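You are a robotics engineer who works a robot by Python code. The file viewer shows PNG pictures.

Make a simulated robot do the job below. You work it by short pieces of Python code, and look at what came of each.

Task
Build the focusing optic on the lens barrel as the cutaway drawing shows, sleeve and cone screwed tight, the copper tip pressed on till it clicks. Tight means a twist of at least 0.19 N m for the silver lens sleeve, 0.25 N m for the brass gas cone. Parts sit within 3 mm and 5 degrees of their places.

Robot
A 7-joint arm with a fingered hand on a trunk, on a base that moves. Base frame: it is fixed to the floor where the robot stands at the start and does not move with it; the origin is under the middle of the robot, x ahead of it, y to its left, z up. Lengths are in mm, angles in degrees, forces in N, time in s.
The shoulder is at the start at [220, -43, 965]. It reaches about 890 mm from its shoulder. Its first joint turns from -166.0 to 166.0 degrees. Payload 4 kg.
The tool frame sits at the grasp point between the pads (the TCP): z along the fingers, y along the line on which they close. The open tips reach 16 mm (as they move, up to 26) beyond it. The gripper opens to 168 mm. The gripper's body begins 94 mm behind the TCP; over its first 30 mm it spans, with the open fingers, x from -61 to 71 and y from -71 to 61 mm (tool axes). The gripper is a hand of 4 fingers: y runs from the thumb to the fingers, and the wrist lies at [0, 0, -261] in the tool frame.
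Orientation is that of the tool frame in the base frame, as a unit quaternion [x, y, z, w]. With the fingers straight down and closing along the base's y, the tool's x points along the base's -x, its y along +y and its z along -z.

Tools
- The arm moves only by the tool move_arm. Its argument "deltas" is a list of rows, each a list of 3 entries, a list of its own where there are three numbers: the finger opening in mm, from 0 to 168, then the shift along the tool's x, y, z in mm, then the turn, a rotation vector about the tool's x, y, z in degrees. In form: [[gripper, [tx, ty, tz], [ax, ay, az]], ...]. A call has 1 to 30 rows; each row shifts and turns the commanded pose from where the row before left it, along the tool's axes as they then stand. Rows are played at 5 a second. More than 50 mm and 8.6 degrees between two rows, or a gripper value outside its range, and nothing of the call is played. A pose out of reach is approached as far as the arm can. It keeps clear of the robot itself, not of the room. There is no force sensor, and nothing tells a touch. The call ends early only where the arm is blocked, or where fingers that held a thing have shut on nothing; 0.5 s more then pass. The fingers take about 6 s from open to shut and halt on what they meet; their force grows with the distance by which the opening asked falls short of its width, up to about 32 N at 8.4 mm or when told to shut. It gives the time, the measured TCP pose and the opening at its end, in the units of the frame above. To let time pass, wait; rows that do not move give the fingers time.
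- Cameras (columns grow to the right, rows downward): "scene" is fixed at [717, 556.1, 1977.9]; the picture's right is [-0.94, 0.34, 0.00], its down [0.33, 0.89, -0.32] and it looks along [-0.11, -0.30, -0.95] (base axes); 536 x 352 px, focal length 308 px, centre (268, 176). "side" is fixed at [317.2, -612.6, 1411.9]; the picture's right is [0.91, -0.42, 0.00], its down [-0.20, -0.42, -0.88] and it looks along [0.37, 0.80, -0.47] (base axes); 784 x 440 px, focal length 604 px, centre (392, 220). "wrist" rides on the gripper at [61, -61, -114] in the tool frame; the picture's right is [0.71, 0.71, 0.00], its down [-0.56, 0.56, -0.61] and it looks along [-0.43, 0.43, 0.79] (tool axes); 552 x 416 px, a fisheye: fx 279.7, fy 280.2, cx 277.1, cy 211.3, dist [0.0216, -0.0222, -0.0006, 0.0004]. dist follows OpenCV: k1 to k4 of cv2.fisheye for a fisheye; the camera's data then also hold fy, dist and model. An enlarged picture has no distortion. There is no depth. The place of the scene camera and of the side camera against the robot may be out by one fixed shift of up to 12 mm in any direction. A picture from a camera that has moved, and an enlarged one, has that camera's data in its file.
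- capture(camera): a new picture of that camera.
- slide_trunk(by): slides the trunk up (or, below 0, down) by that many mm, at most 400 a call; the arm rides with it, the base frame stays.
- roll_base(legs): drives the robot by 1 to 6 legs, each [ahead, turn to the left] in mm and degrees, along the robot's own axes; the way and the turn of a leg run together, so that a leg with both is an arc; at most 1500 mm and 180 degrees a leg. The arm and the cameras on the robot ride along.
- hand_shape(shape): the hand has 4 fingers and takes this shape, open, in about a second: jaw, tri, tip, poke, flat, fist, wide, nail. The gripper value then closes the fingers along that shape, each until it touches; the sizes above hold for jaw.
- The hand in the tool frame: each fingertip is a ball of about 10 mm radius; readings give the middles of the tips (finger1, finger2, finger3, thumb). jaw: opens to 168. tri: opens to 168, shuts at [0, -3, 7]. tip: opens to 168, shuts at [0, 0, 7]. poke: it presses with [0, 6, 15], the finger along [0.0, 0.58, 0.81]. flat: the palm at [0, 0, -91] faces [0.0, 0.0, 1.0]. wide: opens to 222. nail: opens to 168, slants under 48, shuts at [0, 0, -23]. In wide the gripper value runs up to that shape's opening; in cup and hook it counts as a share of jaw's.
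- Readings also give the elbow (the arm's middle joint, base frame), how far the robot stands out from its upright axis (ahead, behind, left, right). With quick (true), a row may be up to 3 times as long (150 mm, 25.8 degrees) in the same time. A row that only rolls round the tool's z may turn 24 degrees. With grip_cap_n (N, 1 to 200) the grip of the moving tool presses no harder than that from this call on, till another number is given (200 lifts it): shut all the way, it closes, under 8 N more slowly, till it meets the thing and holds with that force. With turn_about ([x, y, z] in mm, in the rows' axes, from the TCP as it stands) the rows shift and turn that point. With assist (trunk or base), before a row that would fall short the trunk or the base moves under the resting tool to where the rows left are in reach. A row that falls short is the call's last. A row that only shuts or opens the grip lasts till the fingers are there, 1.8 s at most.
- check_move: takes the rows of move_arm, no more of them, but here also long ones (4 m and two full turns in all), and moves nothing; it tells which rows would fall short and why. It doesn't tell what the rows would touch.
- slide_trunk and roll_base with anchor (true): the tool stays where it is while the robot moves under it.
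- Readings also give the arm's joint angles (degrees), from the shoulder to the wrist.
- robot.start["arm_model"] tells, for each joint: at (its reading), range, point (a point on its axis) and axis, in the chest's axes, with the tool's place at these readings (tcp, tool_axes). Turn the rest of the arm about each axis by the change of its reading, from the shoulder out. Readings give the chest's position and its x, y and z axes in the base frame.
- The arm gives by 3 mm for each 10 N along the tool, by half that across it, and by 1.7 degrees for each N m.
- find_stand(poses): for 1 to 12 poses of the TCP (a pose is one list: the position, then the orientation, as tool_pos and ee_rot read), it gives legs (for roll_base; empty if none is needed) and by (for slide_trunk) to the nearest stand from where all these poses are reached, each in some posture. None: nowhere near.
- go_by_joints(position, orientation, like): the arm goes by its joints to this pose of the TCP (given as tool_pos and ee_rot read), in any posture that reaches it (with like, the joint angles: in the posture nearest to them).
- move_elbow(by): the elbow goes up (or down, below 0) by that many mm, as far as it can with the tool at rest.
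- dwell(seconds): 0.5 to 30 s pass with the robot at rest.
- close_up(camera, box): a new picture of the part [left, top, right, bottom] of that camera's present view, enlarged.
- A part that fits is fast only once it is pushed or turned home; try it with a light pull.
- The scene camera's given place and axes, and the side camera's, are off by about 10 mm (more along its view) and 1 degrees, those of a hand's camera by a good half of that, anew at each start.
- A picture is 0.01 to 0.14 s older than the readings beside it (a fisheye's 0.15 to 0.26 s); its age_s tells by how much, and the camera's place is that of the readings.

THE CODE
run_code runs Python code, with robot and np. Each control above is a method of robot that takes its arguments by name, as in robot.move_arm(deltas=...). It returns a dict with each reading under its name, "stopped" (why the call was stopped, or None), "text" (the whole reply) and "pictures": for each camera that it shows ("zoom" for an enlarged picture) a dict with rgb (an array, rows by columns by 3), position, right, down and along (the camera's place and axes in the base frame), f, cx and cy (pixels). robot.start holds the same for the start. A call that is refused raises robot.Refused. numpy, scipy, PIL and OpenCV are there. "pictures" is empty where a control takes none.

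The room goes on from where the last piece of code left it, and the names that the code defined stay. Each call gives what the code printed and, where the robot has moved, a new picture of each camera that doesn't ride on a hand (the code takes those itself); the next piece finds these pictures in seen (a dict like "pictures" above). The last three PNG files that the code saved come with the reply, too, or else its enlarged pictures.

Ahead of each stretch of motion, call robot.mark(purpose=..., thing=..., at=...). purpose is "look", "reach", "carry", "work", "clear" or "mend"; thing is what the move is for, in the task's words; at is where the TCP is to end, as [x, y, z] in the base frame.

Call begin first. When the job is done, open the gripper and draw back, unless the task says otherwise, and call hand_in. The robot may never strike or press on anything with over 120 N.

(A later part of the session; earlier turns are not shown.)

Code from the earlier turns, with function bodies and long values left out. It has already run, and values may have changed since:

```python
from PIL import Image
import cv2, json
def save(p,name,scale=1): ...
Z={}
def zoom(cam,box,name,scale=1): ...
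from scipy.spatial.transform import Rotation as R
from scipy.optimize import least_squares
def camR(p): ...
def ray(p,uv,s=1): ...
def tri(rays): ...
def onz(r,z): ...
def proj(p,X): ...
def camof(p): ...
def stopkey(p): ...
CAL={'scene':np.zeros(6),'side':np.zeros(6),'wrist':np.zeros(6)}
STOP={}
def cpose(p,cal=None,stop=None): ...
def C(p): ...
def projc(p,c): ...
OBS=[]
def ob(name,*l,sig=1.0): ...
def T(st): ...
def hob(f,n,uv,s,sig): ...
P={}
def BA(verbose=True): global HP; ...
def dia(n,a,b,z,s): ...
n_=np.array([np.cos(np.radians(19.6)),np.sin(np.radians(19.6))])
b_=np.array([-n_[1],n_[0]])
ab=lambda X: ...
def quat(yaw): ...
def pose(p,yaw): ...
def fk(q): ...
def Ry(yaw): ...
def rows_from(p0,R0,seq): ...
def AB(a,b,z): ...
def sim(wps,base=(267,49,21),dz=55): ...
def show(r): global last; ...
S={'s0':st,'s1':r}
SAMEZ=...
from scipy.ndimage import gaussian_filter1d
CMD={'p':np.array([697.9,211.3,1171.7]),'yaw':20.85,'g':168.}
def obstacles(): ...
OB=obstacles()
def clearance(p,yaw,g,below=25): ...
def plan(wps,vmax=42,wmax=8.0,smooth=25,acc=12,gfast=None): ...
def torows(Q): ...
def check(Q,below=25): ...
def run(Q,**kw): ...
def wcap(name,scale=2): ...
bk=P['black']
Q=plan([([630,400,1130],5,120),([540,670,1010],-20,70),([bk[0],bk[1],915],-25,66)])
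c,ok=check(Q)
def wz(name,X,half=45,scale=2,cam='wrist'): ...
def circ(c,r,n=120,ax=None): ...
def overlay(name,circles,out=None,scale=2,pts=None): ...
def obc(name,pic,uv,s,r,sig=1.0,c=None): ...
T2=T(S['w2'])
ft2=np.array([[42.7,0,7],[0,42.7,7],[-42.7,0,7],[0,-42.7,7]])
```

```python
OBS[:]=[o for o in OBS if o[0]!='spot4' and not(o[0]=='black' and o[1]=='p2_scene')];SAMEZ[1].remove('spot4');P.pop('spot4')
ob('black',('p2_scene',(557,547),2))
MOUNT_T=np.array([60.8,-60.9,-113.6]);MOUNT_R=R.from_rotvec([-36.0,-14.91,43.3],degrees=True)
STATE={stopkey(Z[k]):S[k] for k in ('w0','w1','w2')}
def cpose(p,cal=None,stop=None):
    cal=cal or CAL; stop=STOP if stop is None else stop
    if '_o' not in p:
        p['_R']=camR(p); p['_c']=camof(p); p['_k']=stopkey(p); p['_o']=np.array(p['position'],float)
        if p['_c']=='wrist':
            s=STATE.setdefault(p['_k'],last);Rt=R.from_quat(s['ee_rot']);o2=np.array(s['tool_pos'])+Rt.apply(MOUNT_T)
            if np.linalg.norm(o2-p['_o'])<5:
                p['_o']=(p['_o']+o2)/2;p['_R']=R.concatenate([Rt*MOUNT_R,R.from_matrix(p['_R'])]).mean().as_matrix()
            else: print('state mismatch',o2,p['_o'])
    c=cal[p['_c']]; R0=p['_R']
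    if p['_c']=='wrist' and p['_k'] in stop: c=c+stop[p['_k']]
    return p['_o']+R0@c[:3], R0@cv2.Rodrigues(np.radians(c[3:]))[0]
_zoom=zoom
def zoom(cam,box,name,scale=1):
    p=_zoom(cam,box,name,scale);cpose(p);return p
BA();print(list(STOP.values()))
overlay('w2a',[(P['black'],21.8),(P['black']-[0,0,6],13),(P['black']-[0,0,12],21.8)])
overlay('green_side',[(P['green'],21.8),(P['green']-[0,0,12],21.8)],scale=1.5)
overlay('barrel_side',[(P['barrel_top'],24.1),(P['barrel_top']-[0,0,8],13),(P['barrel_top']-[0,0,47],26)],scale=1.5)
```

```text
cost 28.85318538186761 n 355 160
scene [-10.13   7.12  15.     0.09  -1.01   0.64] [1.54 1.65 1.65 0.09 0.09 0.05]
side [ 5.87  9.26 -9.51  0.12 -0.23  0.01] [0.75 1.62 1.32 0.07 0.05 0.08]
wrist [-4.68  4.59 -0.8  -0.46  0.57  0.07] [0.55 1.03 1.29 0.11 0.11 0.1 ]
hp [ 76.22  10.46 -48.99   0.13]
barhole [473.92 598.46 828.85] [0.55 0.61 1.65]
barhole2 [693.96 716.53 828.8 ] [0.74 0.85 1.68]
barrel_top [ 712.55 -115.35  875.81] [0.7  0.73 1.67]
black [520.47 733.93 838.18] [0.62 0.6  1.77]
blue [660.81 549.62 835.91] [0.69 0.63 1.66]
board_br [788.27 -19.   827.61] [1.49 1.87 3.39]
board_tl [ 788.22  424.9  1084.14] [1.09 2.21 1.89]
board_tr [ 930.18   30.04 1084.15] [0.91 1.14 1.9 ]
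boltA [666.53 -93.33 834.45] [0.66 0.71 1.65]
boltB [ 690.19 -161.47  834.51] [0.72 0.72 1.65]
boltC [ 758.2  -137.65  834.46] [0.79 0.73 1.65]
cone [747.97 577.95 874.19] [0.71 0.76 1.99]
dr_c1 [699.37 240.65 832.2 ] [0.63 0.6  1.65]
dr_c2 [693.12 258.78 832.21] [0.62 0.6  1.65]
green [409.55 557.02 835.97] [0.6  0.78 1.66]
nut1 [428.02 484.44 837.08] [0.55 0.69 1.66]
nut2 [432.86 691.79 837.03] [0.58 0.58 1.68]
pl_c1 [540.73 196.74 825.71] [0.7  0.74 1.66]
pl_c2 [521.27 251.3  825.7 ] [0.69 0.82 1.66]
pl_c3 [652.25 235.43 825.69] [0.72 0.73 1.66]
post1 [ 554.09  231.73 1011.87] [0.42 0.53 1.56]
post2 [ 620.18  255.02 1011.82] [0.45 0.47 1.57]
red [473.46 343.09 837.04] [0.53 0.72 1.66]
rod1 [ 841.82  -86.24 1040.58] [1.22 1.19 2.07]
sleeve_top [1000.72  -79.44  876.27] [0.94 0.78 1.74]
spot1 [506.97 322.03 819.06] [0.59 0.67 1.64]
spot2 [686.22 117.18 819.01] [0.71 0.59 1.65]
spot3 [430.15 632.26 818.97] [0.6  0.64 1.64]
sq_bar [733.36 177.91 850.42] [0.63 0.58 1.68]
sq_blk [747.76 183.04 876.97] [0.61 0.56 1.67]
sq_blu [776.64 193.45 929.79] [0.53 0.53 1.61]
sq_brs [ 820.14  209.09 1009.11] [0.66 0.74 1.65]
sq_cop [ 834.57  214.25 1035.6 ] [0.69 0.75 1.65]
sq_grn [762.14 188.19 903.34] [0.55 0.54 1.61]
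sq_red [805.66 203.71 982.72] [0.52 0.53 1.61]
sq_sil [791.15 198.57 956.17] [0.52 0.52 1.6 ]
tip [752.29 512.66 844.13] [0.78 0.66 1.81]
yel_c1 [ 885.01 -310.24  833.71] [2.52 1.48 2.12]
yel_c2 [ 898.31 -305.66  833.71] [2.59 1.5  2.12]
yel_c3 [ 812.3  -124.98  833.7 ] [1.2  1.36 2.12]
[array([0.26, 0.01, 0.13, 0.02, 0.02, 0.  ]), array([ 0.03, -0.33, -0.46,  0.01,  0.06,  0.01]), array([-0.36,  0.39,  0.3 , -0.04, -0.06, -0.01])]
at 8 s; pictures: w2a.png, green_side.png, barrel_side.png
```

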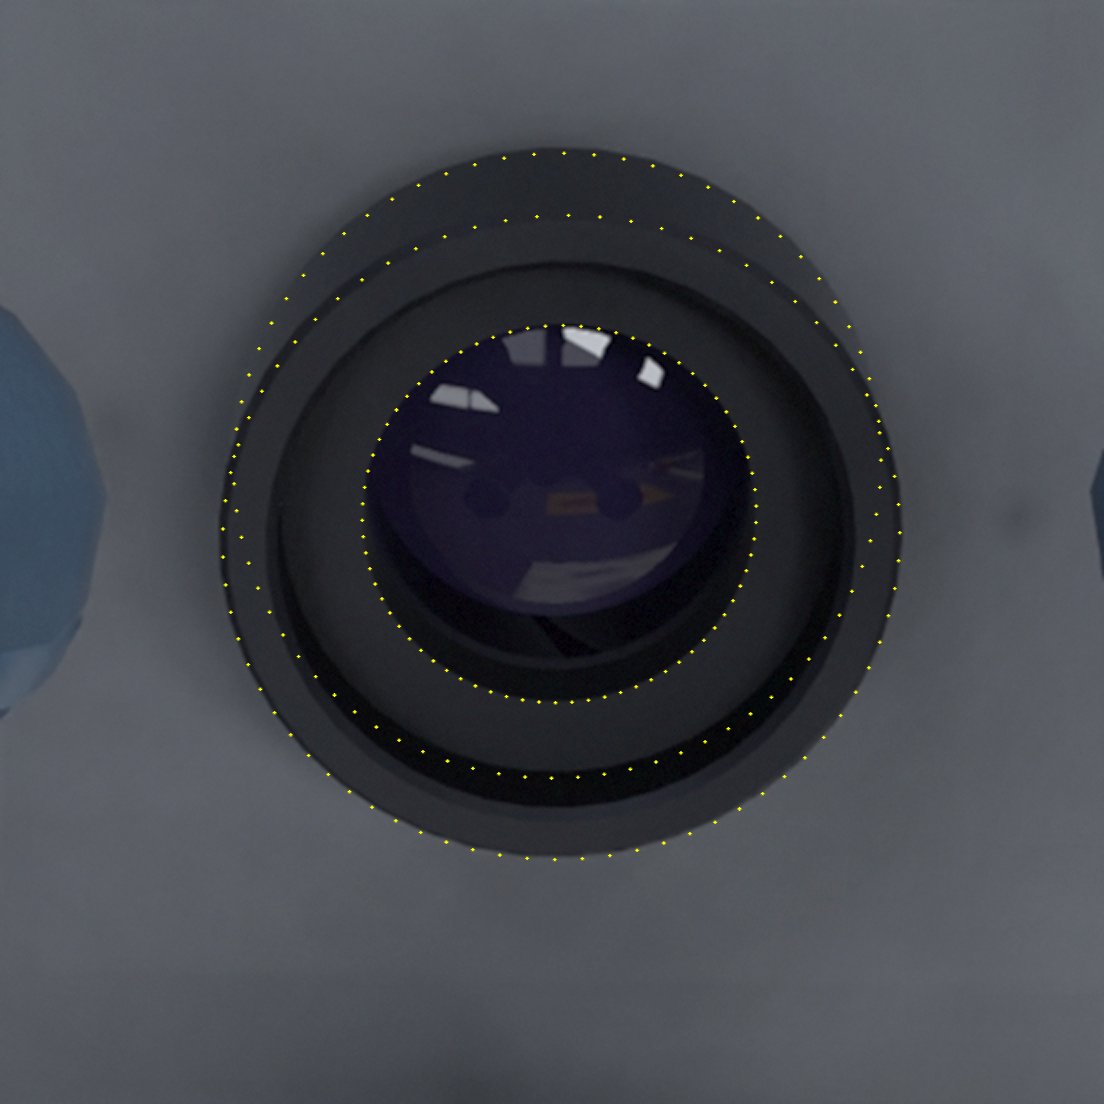

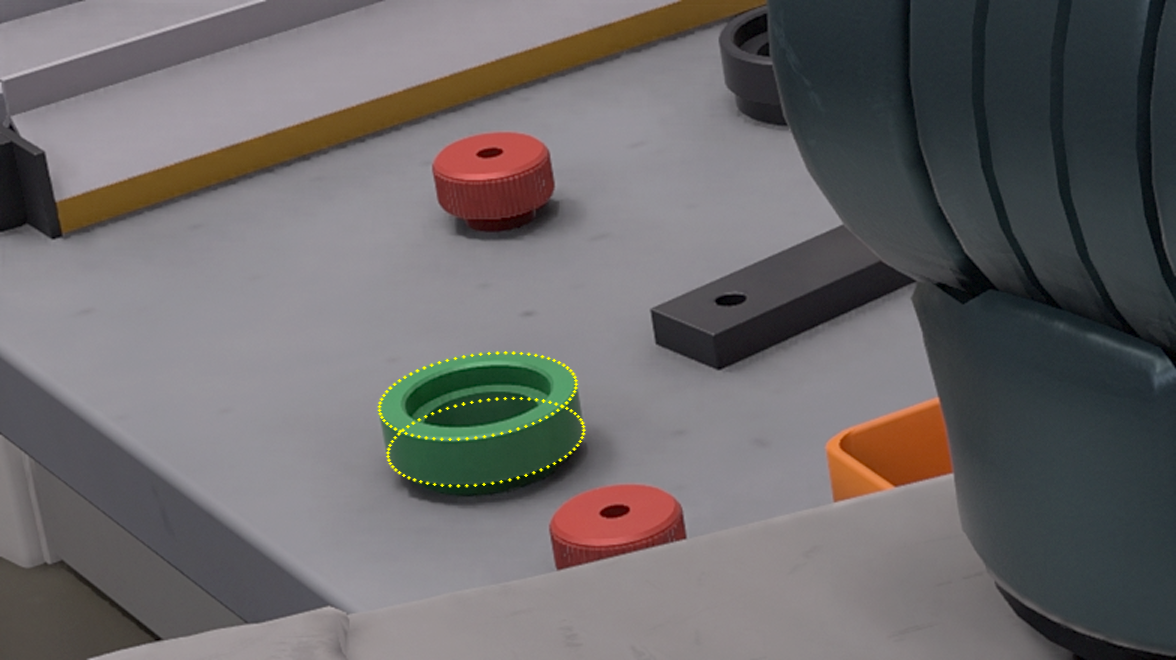

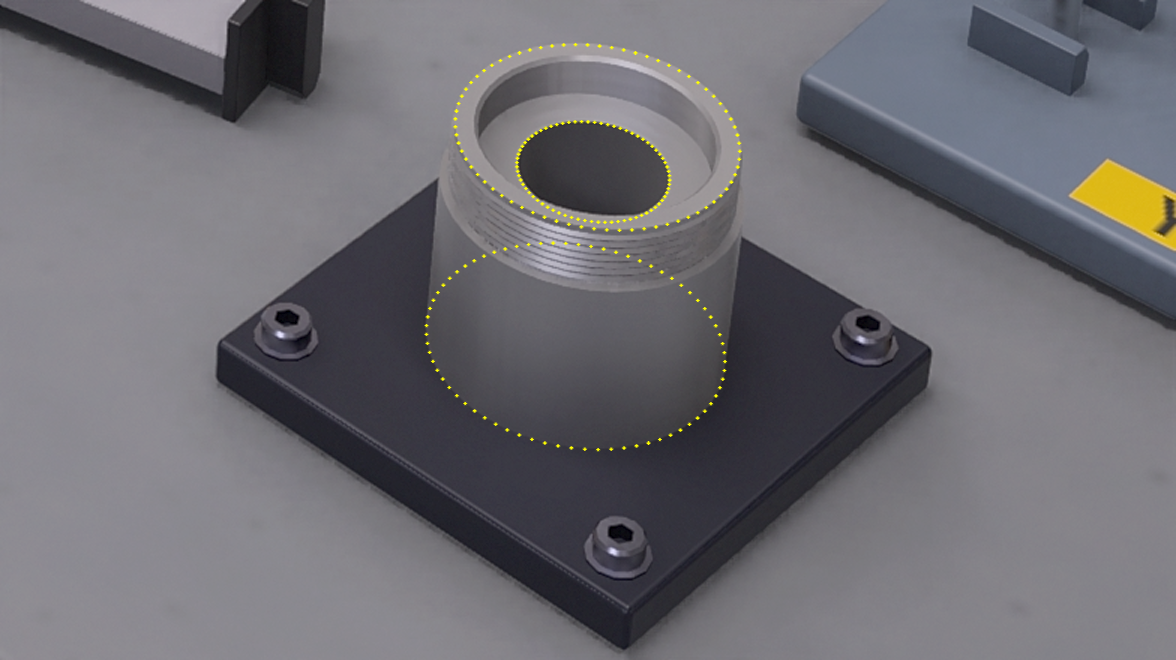

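```python
Q=plan([([521.1,736.6,841.2],-25,58)],vmax=22,acc=8)
robot.mark(purpose='reach',thing='black lens cell',at=[520.5,734,841])
run(Q);wcap('w3')
wz('w3a',P['black'],75);overlay('w3a',[(P['black'],21.8),(P['black']-[0,0,6],13),(P['black']-[0,0,12],21.8)])
```

```text
t 9.5 stopped None pos [519.9, 732.9, 849.8] yaw,ry,rx [-24.71   0.21  -0.42] w 59.4
  tips [[38.6, -0.5, 7.0], [-0.1, 37.7, 5.7], [-39.3, -0.1, 7.2], [-0.4, -36.0, 6.6]] q [-44.6, -11.1, 63.7, 48.5, -0.3, 68.4, 11.4] base [272.5, 46.3, 20.8] chest [272.0, 47.8, 1100.1]
  cmd {'p': array([521.1, 736.6, 841.2]), 'yaw': np.float64(-25.0), 'g': np.float64(58.0)} meas-cmd [-1.2 -3.7  8.6]
at 9 s; pictures: scene, side, w3.png, w3a.png
```

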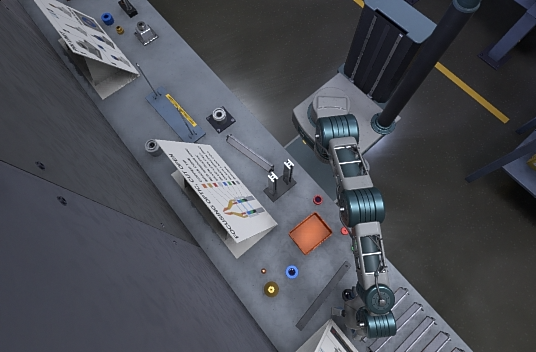

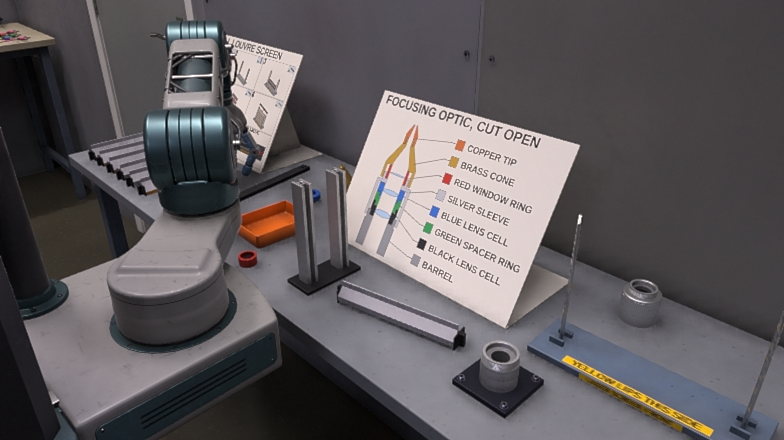

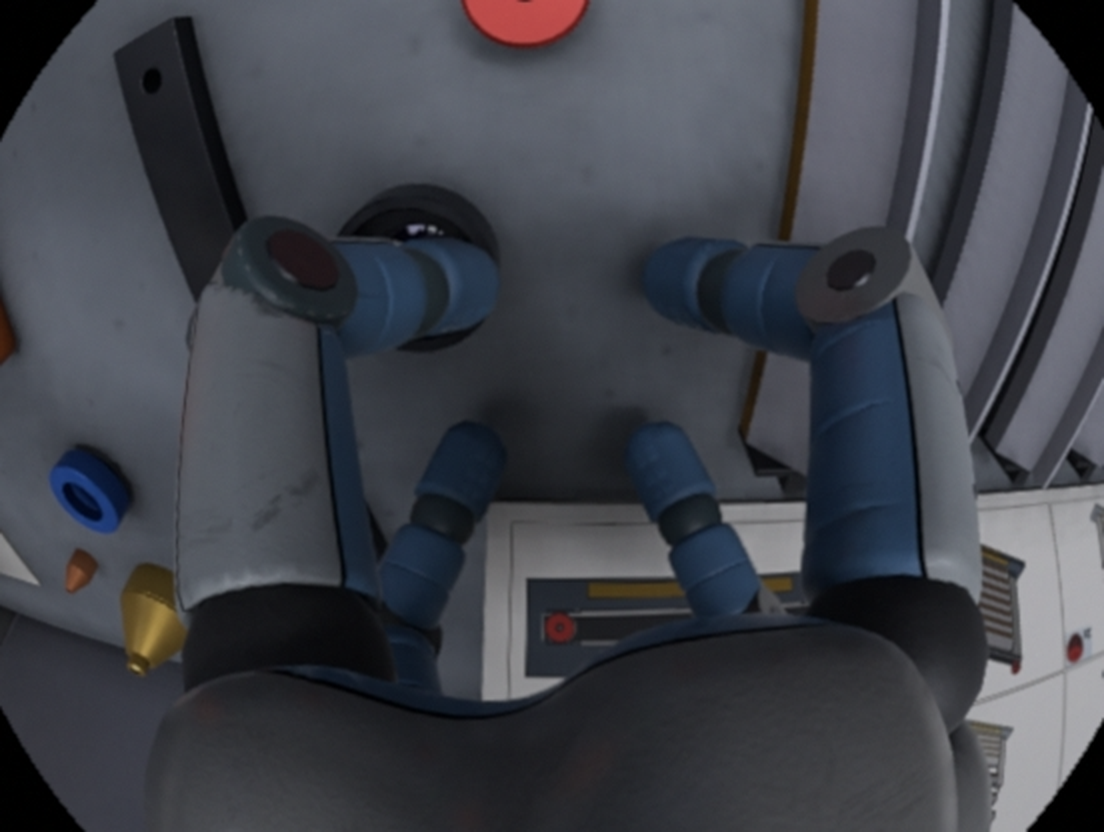

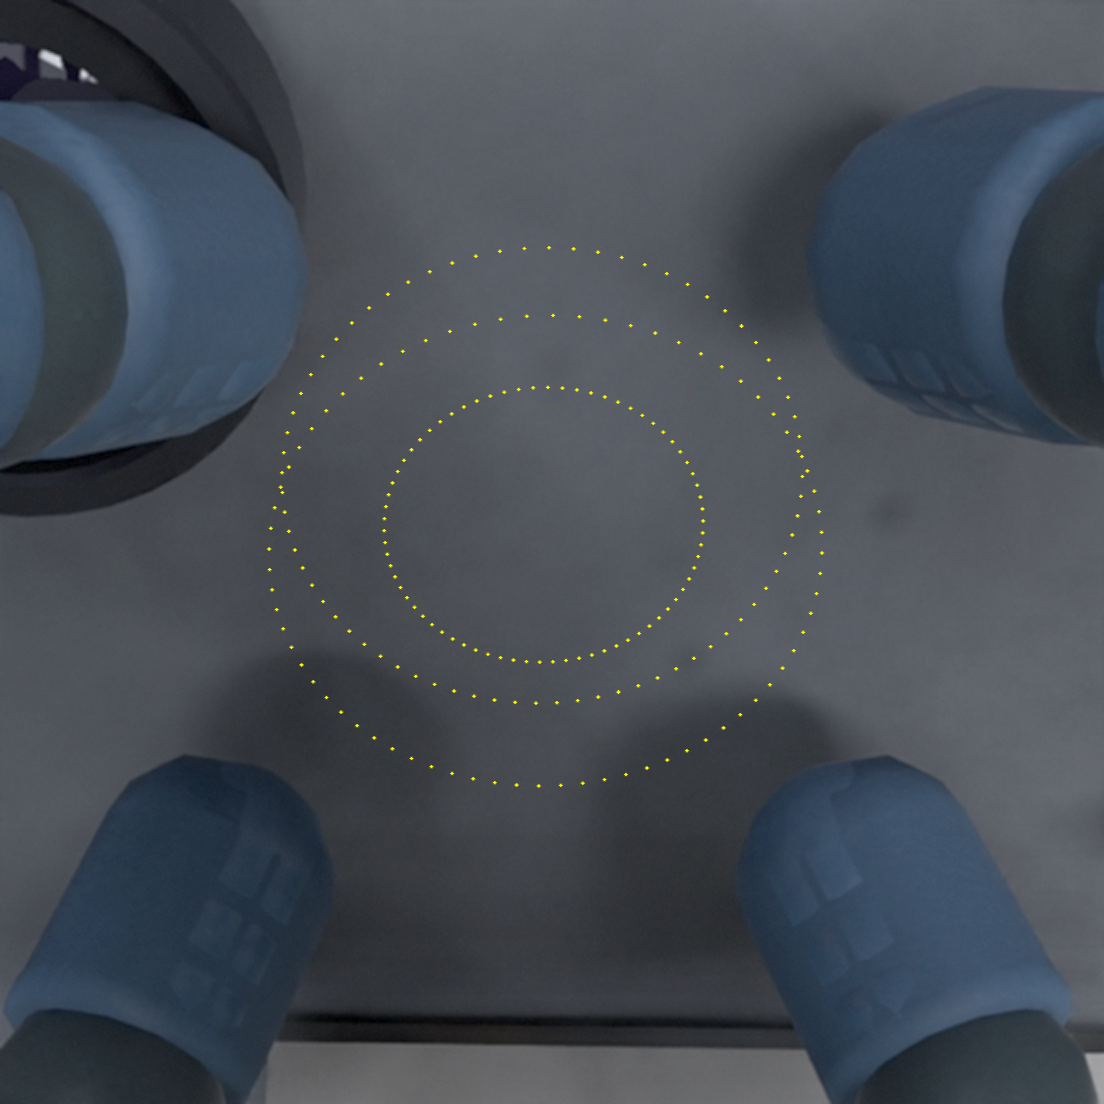

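```python
zoom('wrist',[150,75,270,195],'w3b',2)
q=C('w3')
pp=np.array([onz(ray(q,uv,2),838.2) for uv in [(385,346),(420,351),(455,345),(480,325)]])
s=least_squares(lambda c:np.linalg.norm(pp[:,:2]-c,axis=1)-21.8,[505,695]);print(s.x,s.fun)
bk=np.r_[s.x,838.2]
overlay('w3b',[(bk,21.8),(bk-[0,0,6],13),(bk-[0,0,12],21.8)])
wz('s3',bk,45,2,'scene');overlay('s3',[(bk,21.8),(P['nut2'],3)])
overlay('w3',[(bk,21.8),(P['nut2'],3),(P['barhole'],3),(P['blue'],21.8),(P['cone'],5),(P['tip'],3)])
print(T(last)(last['fingertips'][3]))
```

```text
[509.16 686.77] [ 0.19 -0.35  0.2  -0.01]
[505.19 699.98 843.5 ]
at 9 s; pictures: w3b.png, s3.png, w3.png
```

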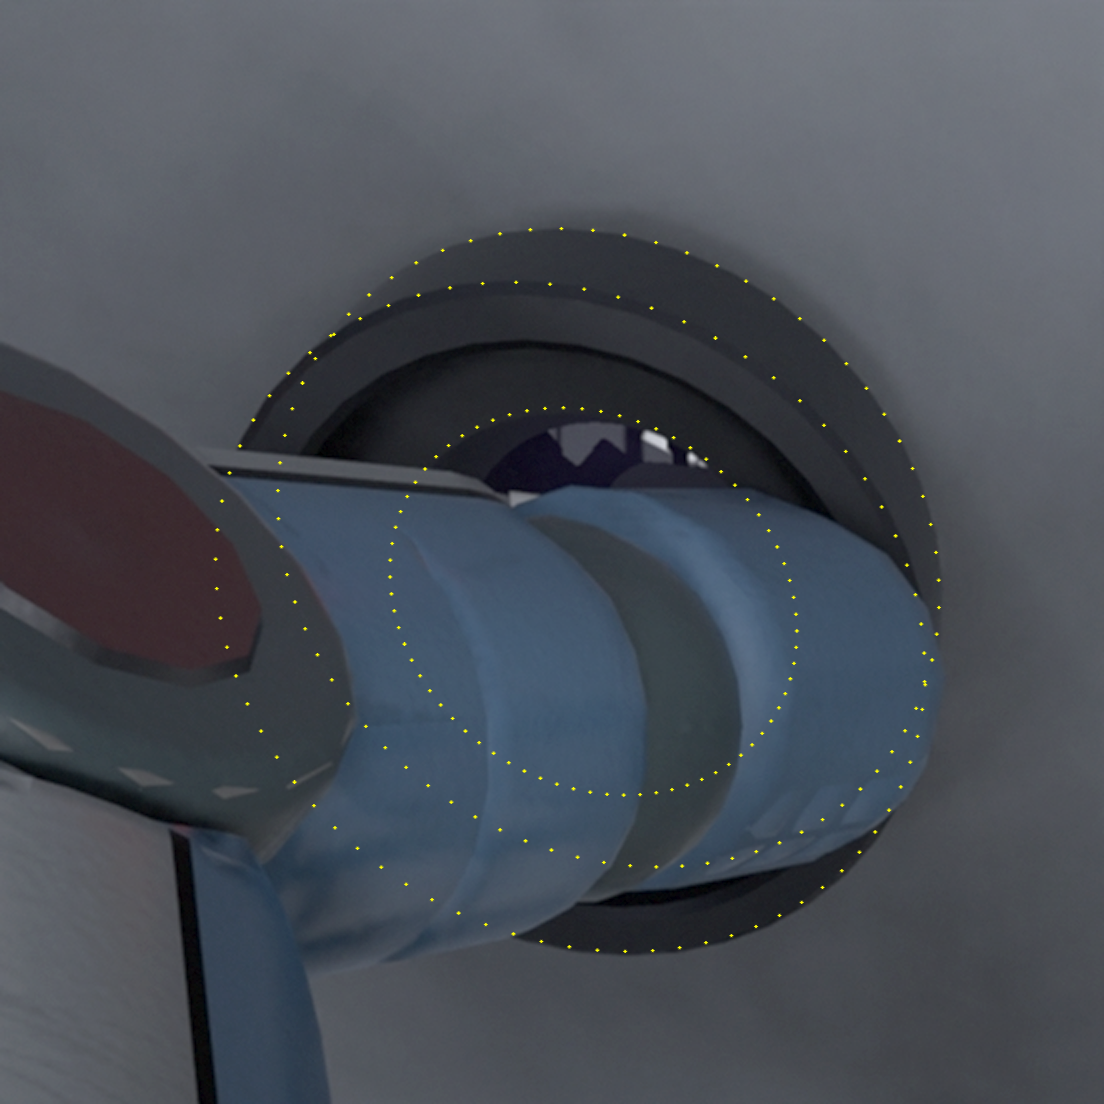

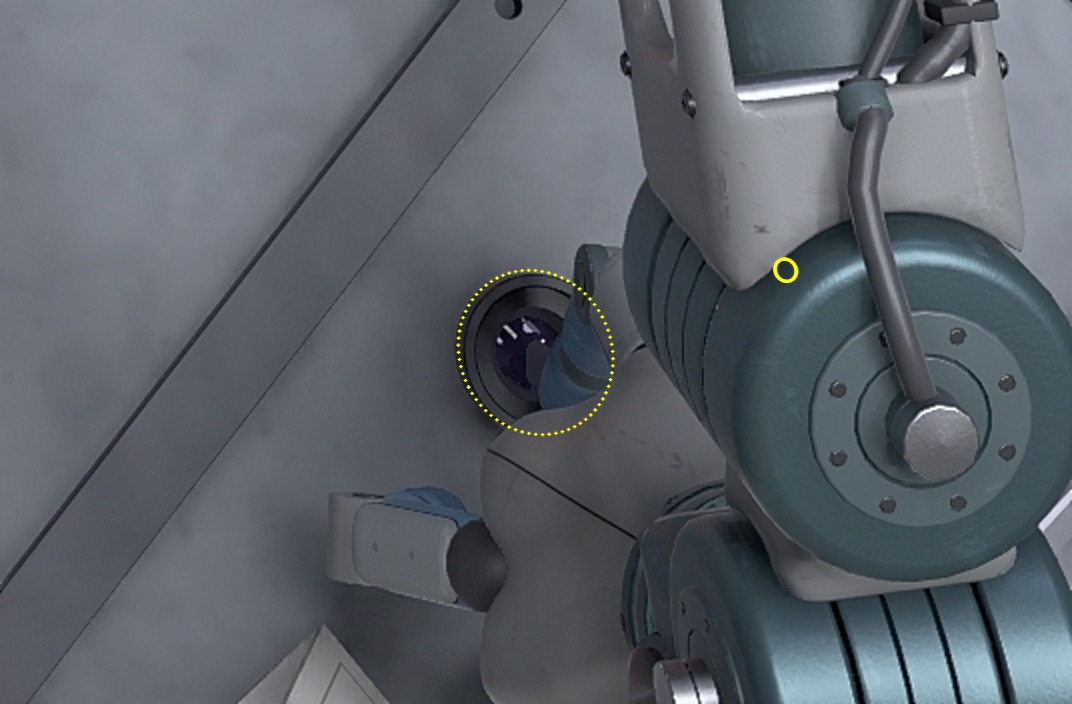

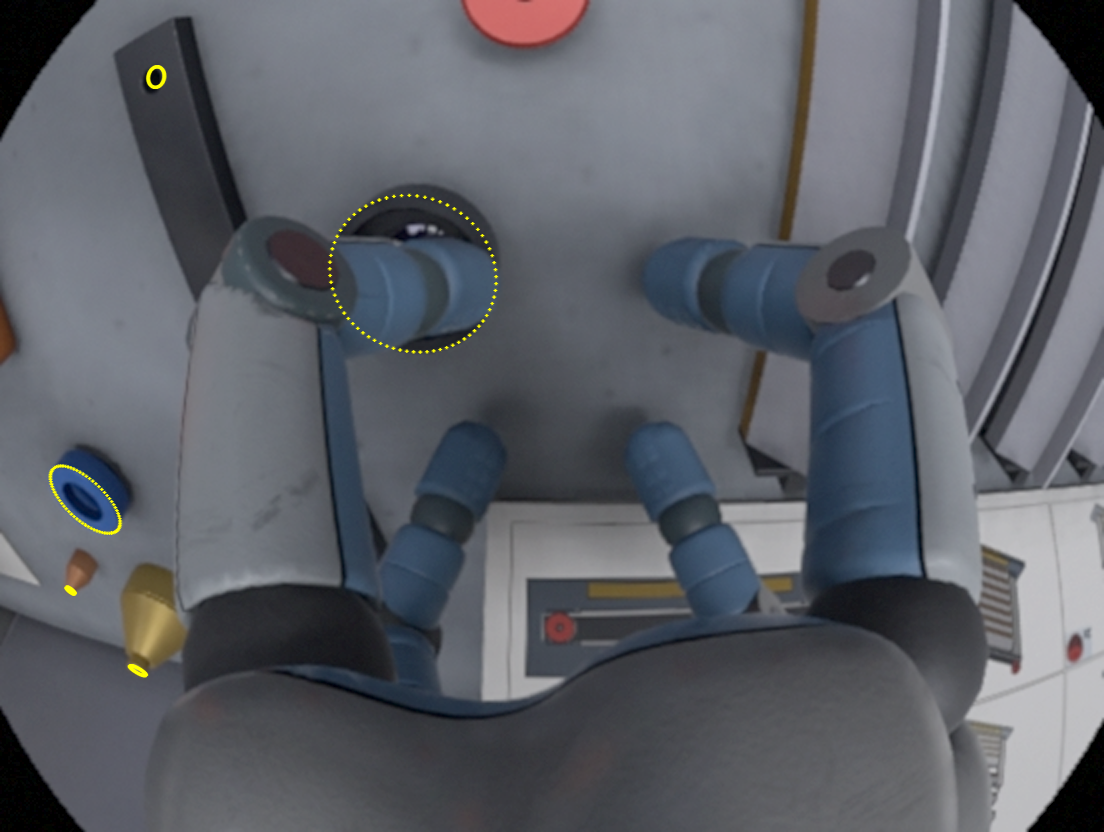

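```python
Q=plan([([521.1,736.6,878],-25,58),([510.4,689.8,880],-25,66)],vmax=20,acc=8,smooth=6)
print(Q)
robot.mark(purpose='mend',thing='black lens cell',at=[509.5,687,880])
run(Q);wcap('w4')
wz('w4a',bk,60);overlay('w4a',[(bk,21.8),(bk-[0,0,6],13),(bk-[0,0,12],21.8)])
```

```text
[[521.1  736.6  845.9  -25.    58.  ]
 [521.1  736.6  857.31 -25.    58.  ]
 [520.82 735.37 873.95 -25.    58.21]
 [517.43 720.53 878.68 -25.    60.75]
 [513.69 704.18 879.39 -25.    63.54]
 [511.3  693.72 879.83 -25.    65.33]
 [510.4  689.8  880.   -25.    66.  ]]
t 11.3 stopped None pos [510.1, 690.1, 878.4] yaw,ry,rx [-24.82  -0.14   0.09] w 66.5
  tips [[41.5, -0.5, 7.4], [0.2, 42.1, 5.6], [-41.9, 0.9, 6.8], [-0.2, -41.9, 5.6]] q [-39.6, -17.8, 47.4, 72.6, 0.2, 59.9, 12.9] base [272.5, 46.3, 20.8] chest [273.1, 51.0, 1100.1]
  cmd {'p': array([510.4, 689.8, 880. ]), 'yaw': np.float64(-25.0), 'g': np.float64(66.0)} meas-cmd [-0.3  0.3 -1.6]
at 11 s; pictures: scene, side, w4.png, w4a.png
```

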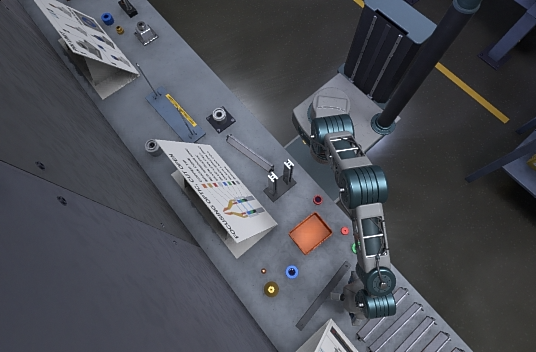

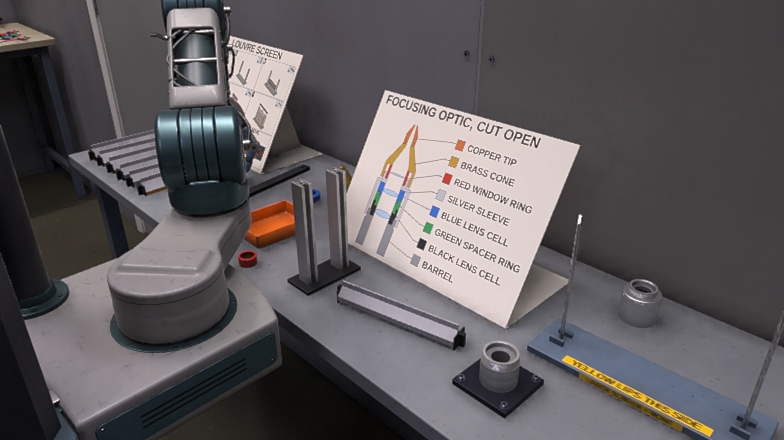

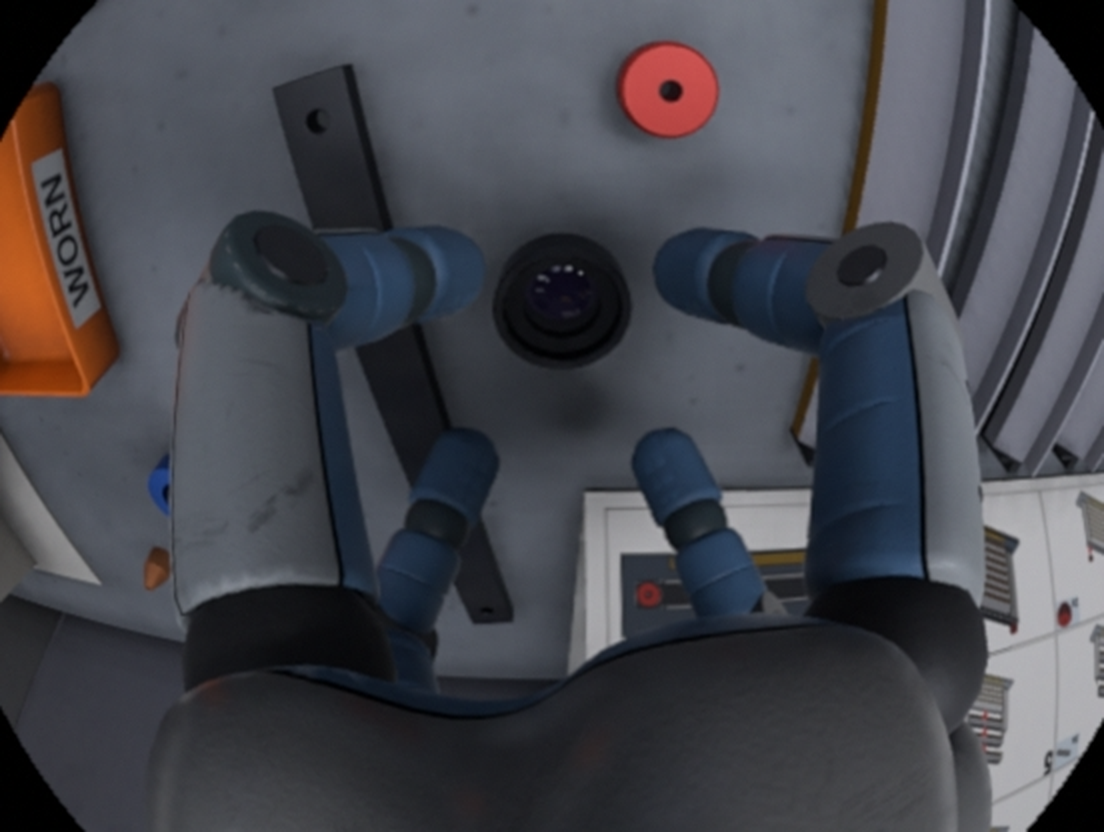

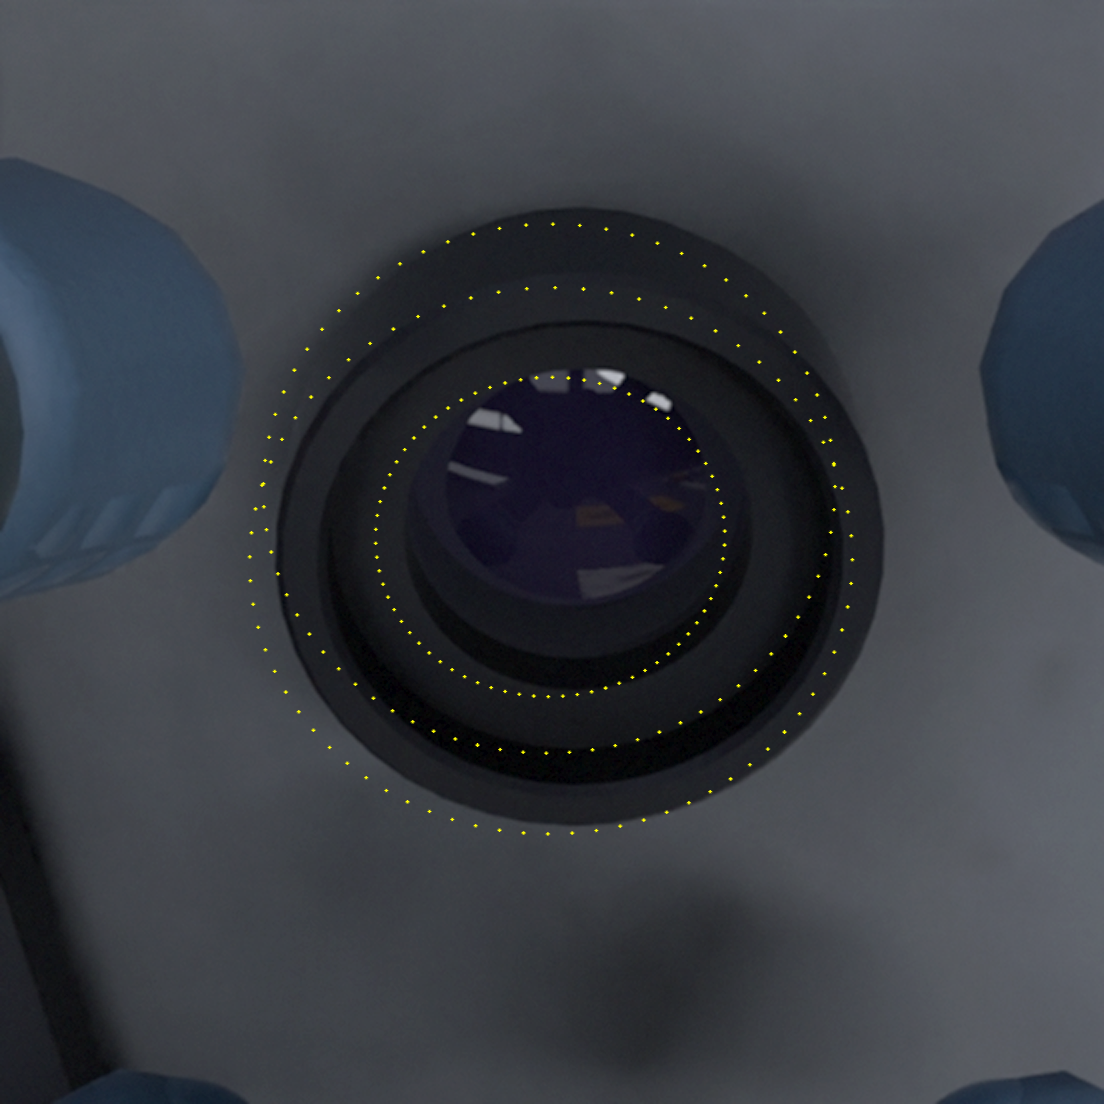

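```python
def cen(pic,uv,s,r,z):
    q=C(pic);uv=np.array(uv,float)/s;c=onz(ray(q,uv),z)
    for _ in range(3):
        e=proj(q,circ(c,r));ec=(e.max(0)+e.min(0))/2;c=onz(ray(q,uv-ec+proj(q,c)[0]),z)
    return c
def hand(pic):
    p=Z[pic];cpose(p);Rt=R.from_matrix(p['_R'])*MOUNT_R.inv();return p['_o']-Rt.apply(MOUNT_T),Rt
bk=cen('w4a',(581,549),2,21.8,838.2);h,_=hand('w4a');print(bk,h)
tg=CMD['p']+(np.r_[bk[:2],841]-h);print(tg)
robot.mark(purpose='reach',thing='black lens cell',at=[float(bk[0]),float(bk[1]),841])
run(plan([(tg,-25,60)],vmax=14,acc=7))
wz('w5a',bk,75);overlay('w5a',[(bk,21.8),(bk-[0,0,6],13),(bk-[0,0,12],21.8)]);print(hand('w5a')[0])
```

```text
[507.54 688.46 838.2 ] [509.49 689.35 878.59]
[508.45 688.92 842.41]
t 12.7 stopped None pos [507.9, 690.4, 841.0] yaw,ry,rx [-24.71  -0.22  -0.05] w 60.3
  tips [[38.2, 0.1, 7.3], [-0.7, 38.9, 7.5], [-38.8, 0.1, 6.0], [-0.5, -40.0, 6.7]] q [-39.6, -18.0, 51.2, 73.6, 0.2, 55.2, 13.1] base [272.5, 46.3, 20.8] chest [273.1, 50.9, 1100.1]
  cmd {'p': array([508.45, 688.92, 842.41]), 'yaw': np.float64(-25.0), 'g': np.float64(60.0)} meas-cmd [-0.55  1.48 -1.41]
[507.92 689.51 841.82]
at 13 s; pictures: scene, side, w5a.png
```

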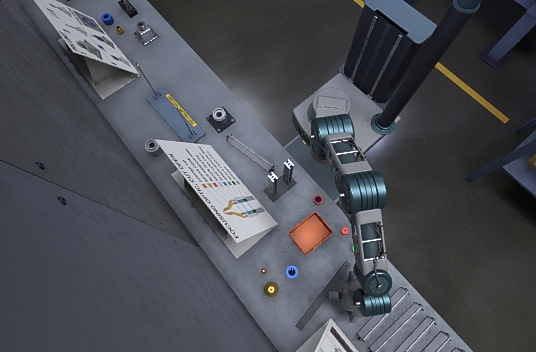

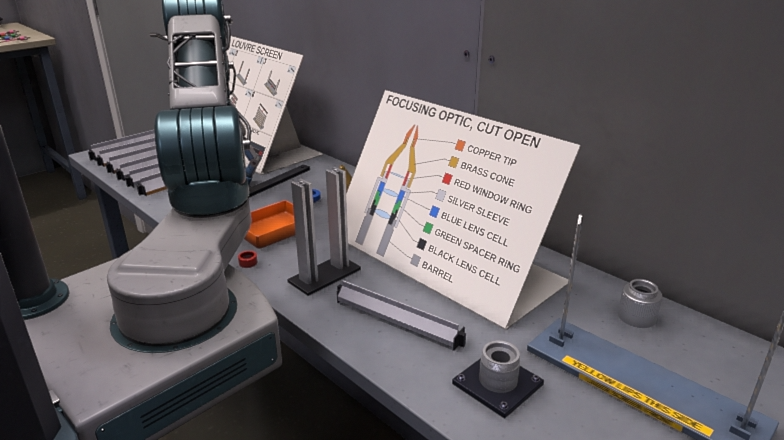

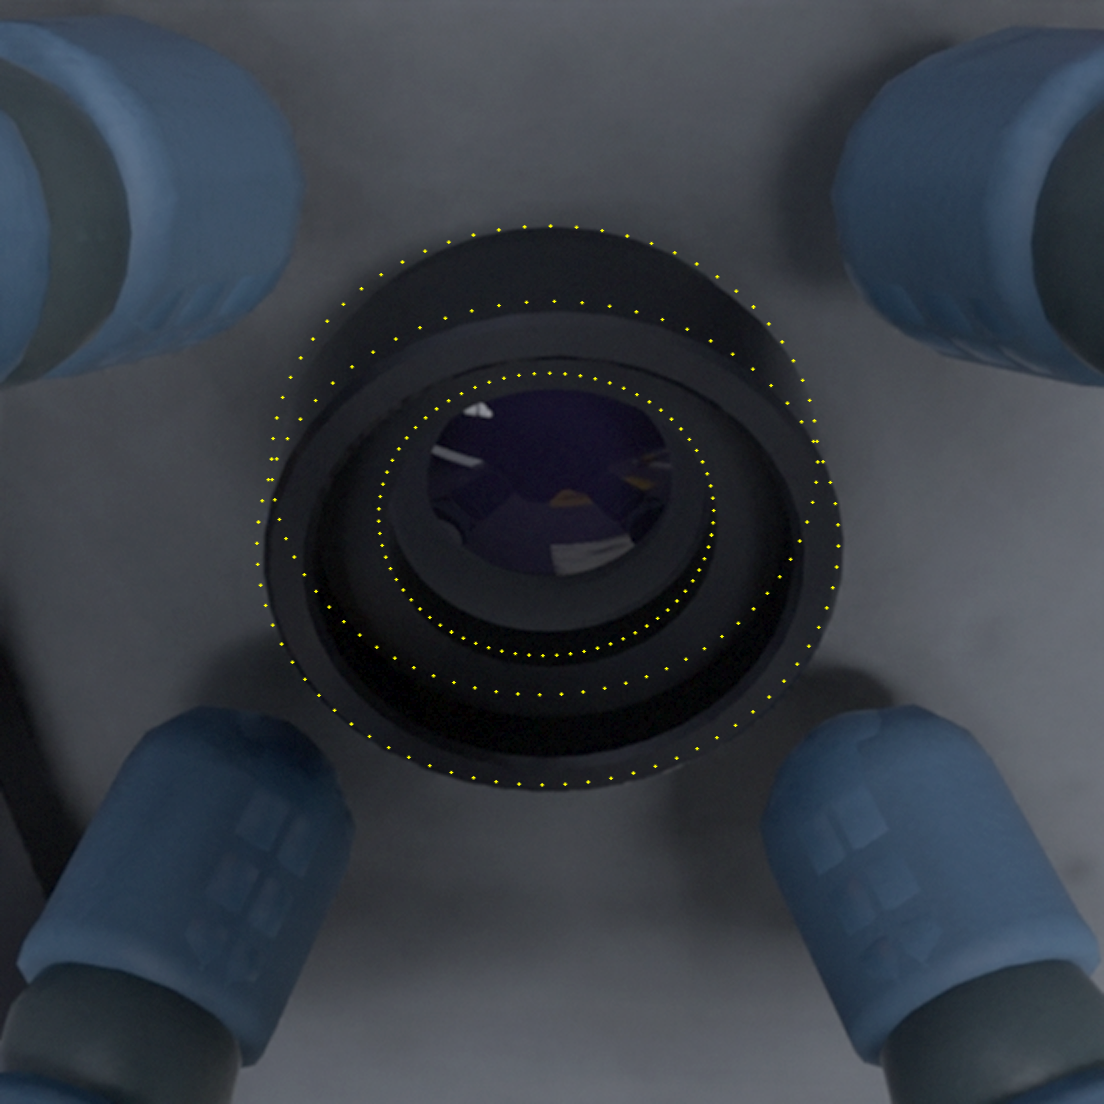

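```python
def row(dp=(0,0,0),dyaw=0,g=None): return np.r_[CMD['p']+np.array(dp,float),CMD['yaw']+dyaw,CMD['g'] if g is None else g]
run([row((0,0,-1),g=53),row((0,0,-1),g=32)],grip_cap_n=15)
wz('w6a',bk,75);overlay('w6a',[(bk,21.8),(bk-[0,0,6],13),(bk-[0,0,12],21.8)]);print(hand('w6a')[0]);print(last['text'])
```

```text
t 14.0 stopped None pos [508.8, 689.4, 841.5] yaw,ry,rx [-24.71  -0.22  -0.05] w 45.9
  tips [[28.0, -0.3, 5.3], [0.0, 27.8, 5.1], [-29.6, -0.3, 3.9], [0.2, -29.3, 4.8]] q [-39.6, -18.0, 51.2, 73.5, 0.2, 55.2, 13.0] base [272.5, 46.3, 20.8] chest [273.1, 51.0, 1100.1]
  cmd {'p': array([508.45, 688.92, 841.41]), 'yaw': np.float64(-25.0), 'g': np.float64(32.0)} meas-cmd [0.35 0.48 0.09]
[509.07 689.28 840.87]
clock: 14.0
tool_pos: [508.8, 689.4, 841.5]
ee_rot: [0.214, 0.977, 0.0, 0.002]
gripper_width: 45.9
shape: jaw
fingertips: [[28.0, -0.3, 5.3], [0.0, 27.8, 5.1], [-29.6, -0.3, 3.9], [0.2, -29.3, 4.8]]
joint angles: [-39.6, -18.0, 51.2, 73.5, 0.2, 55.2, 13.0]
elbow: [455.3, 438.1, 1234.8]
joints allow a turn about the tool's z of: [170.0, -190.0]
trunk travel left (down, up): [-584.0, 6.0]
robot x, y, heading: [272.5, 46.3, 20.8]
stands out: [511.0, 260.0, 577.0, 267.0]
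chest position: [273.1, 51.0, 1100.1]
chest axes: [[0.9346, 0.3557, -0.0001], [-0.3557, 0.9346, -0.0003], [0.0, 0.0003, 1.0]]
at 14 s; pictures: scene, side, w6a.png
```

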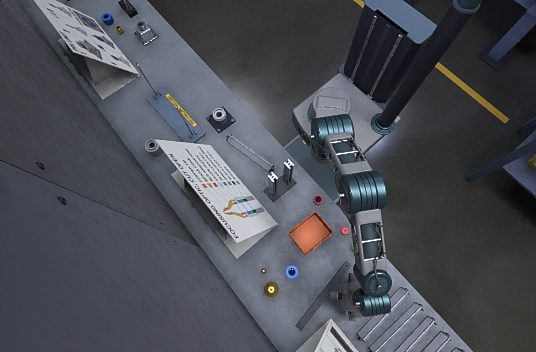

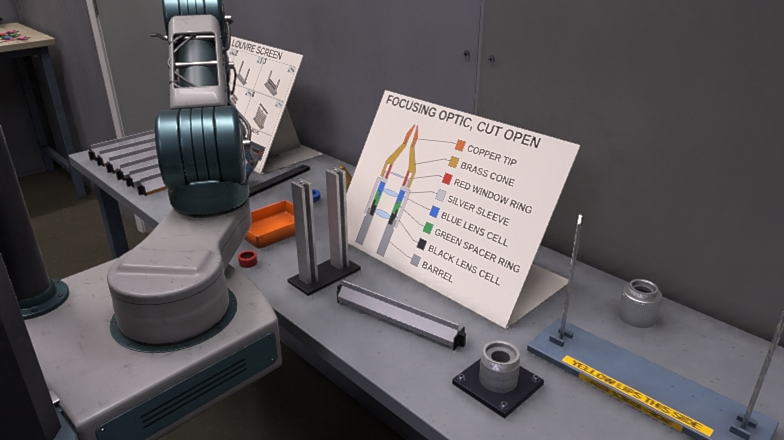

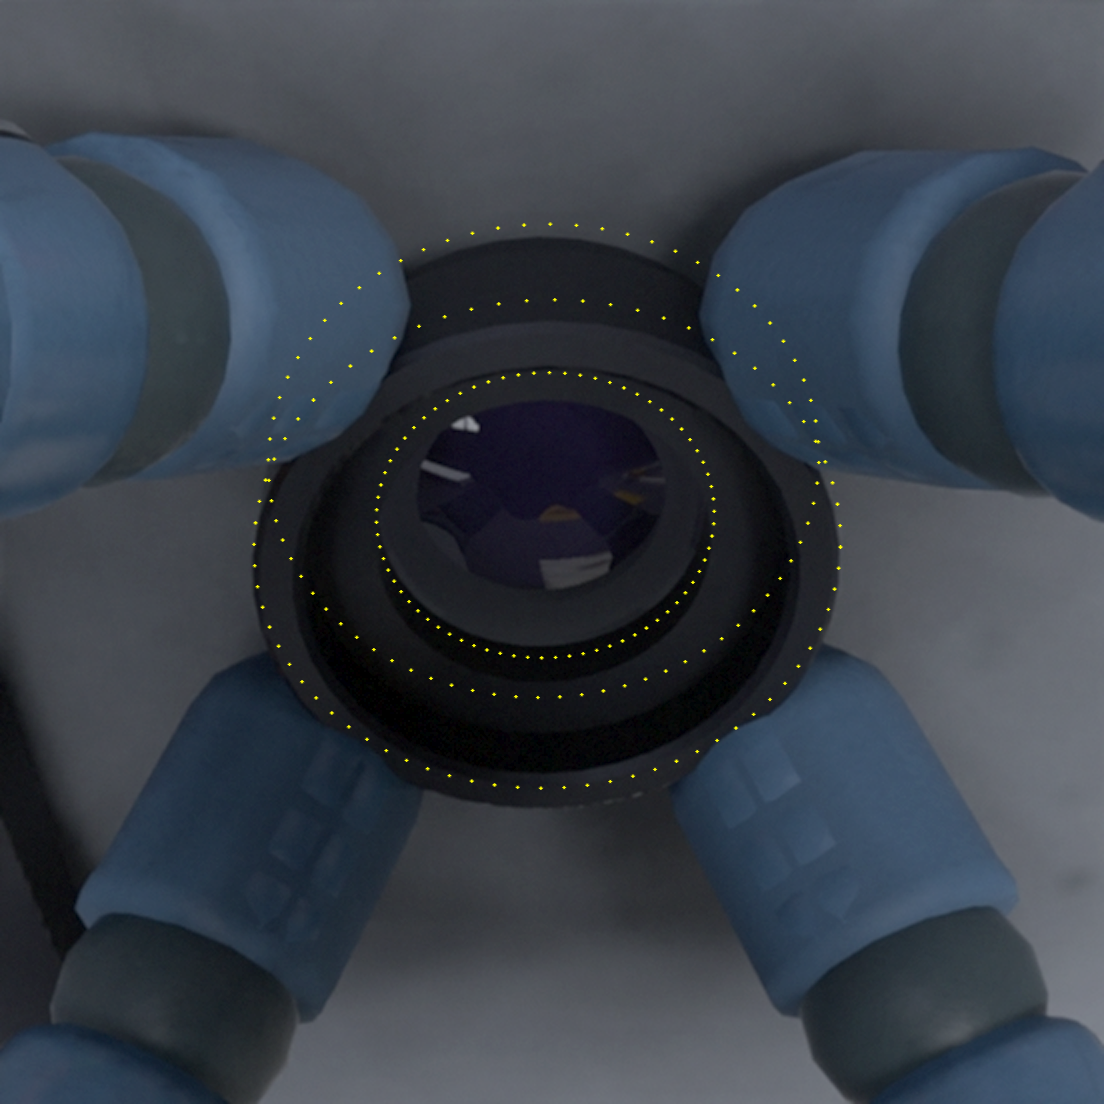

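```python
B=P['barrel_top'].copy()
Q=plan([(CMD['p']+[0,0,70],-25,32),(AB(690,200,1072),-42,32),(AB(690,-110,1072),-62,32),([B[0],B[1],985],-83,32),([B[0],B[1],910],-83,32)],vmax=46,acc=11,smooth=25)
c,ok=check(Q)
if ok and c>15:
    robot.mark(purpose='carry',thing='black lens cell',at=[float(B[0]),float(B[1]),890])
    run(Q)
    wz('w7a',B+[0,0,20],75);wz('s7',B+[0,0,20],65,1.5,'side');wz('c7',B+[0,0,20],45,2,'scene');print(hand('w7a')[0])
```

```text
26 rows; clearance [56, 60, 75, 97, 126, 160, 175, 156, 138, 127, 87, 49, 35, 35, 35, 57, 96, 117, 118, 101, 76, 62, 57, 57, 57, 57]
every row is in reach
t 19.7 stopped None pos [711.1, -116.3, 908.7] yaw,ry,rx [-82.71   0.01   0.16] w 45.8
  tips [[28.0, -0.3, 5.3], [0.0, 27.8, 5.1], [-29.6, -0.3, 3.9], [0.2, -29.3, 4.8]] q [48.9, -3.3, 1.7, 136.9, -0.1, 41.4, -31.9] base [272.5, 46.3, 20.8] chest [273.1, 50.6, 1100.1]
  cmd {'p': array([ 712.55, -115.35,  910.  ]), 'yaw': np.float64(-83.0), 'g': np.float64(32.0)} meas-cmd [-1.45 -0.95 -1.3 ]
[ 711.55 -116.38  908.91]
at 20 s; pictures: scene, side, w7a.png, s7.png, c7.png
```

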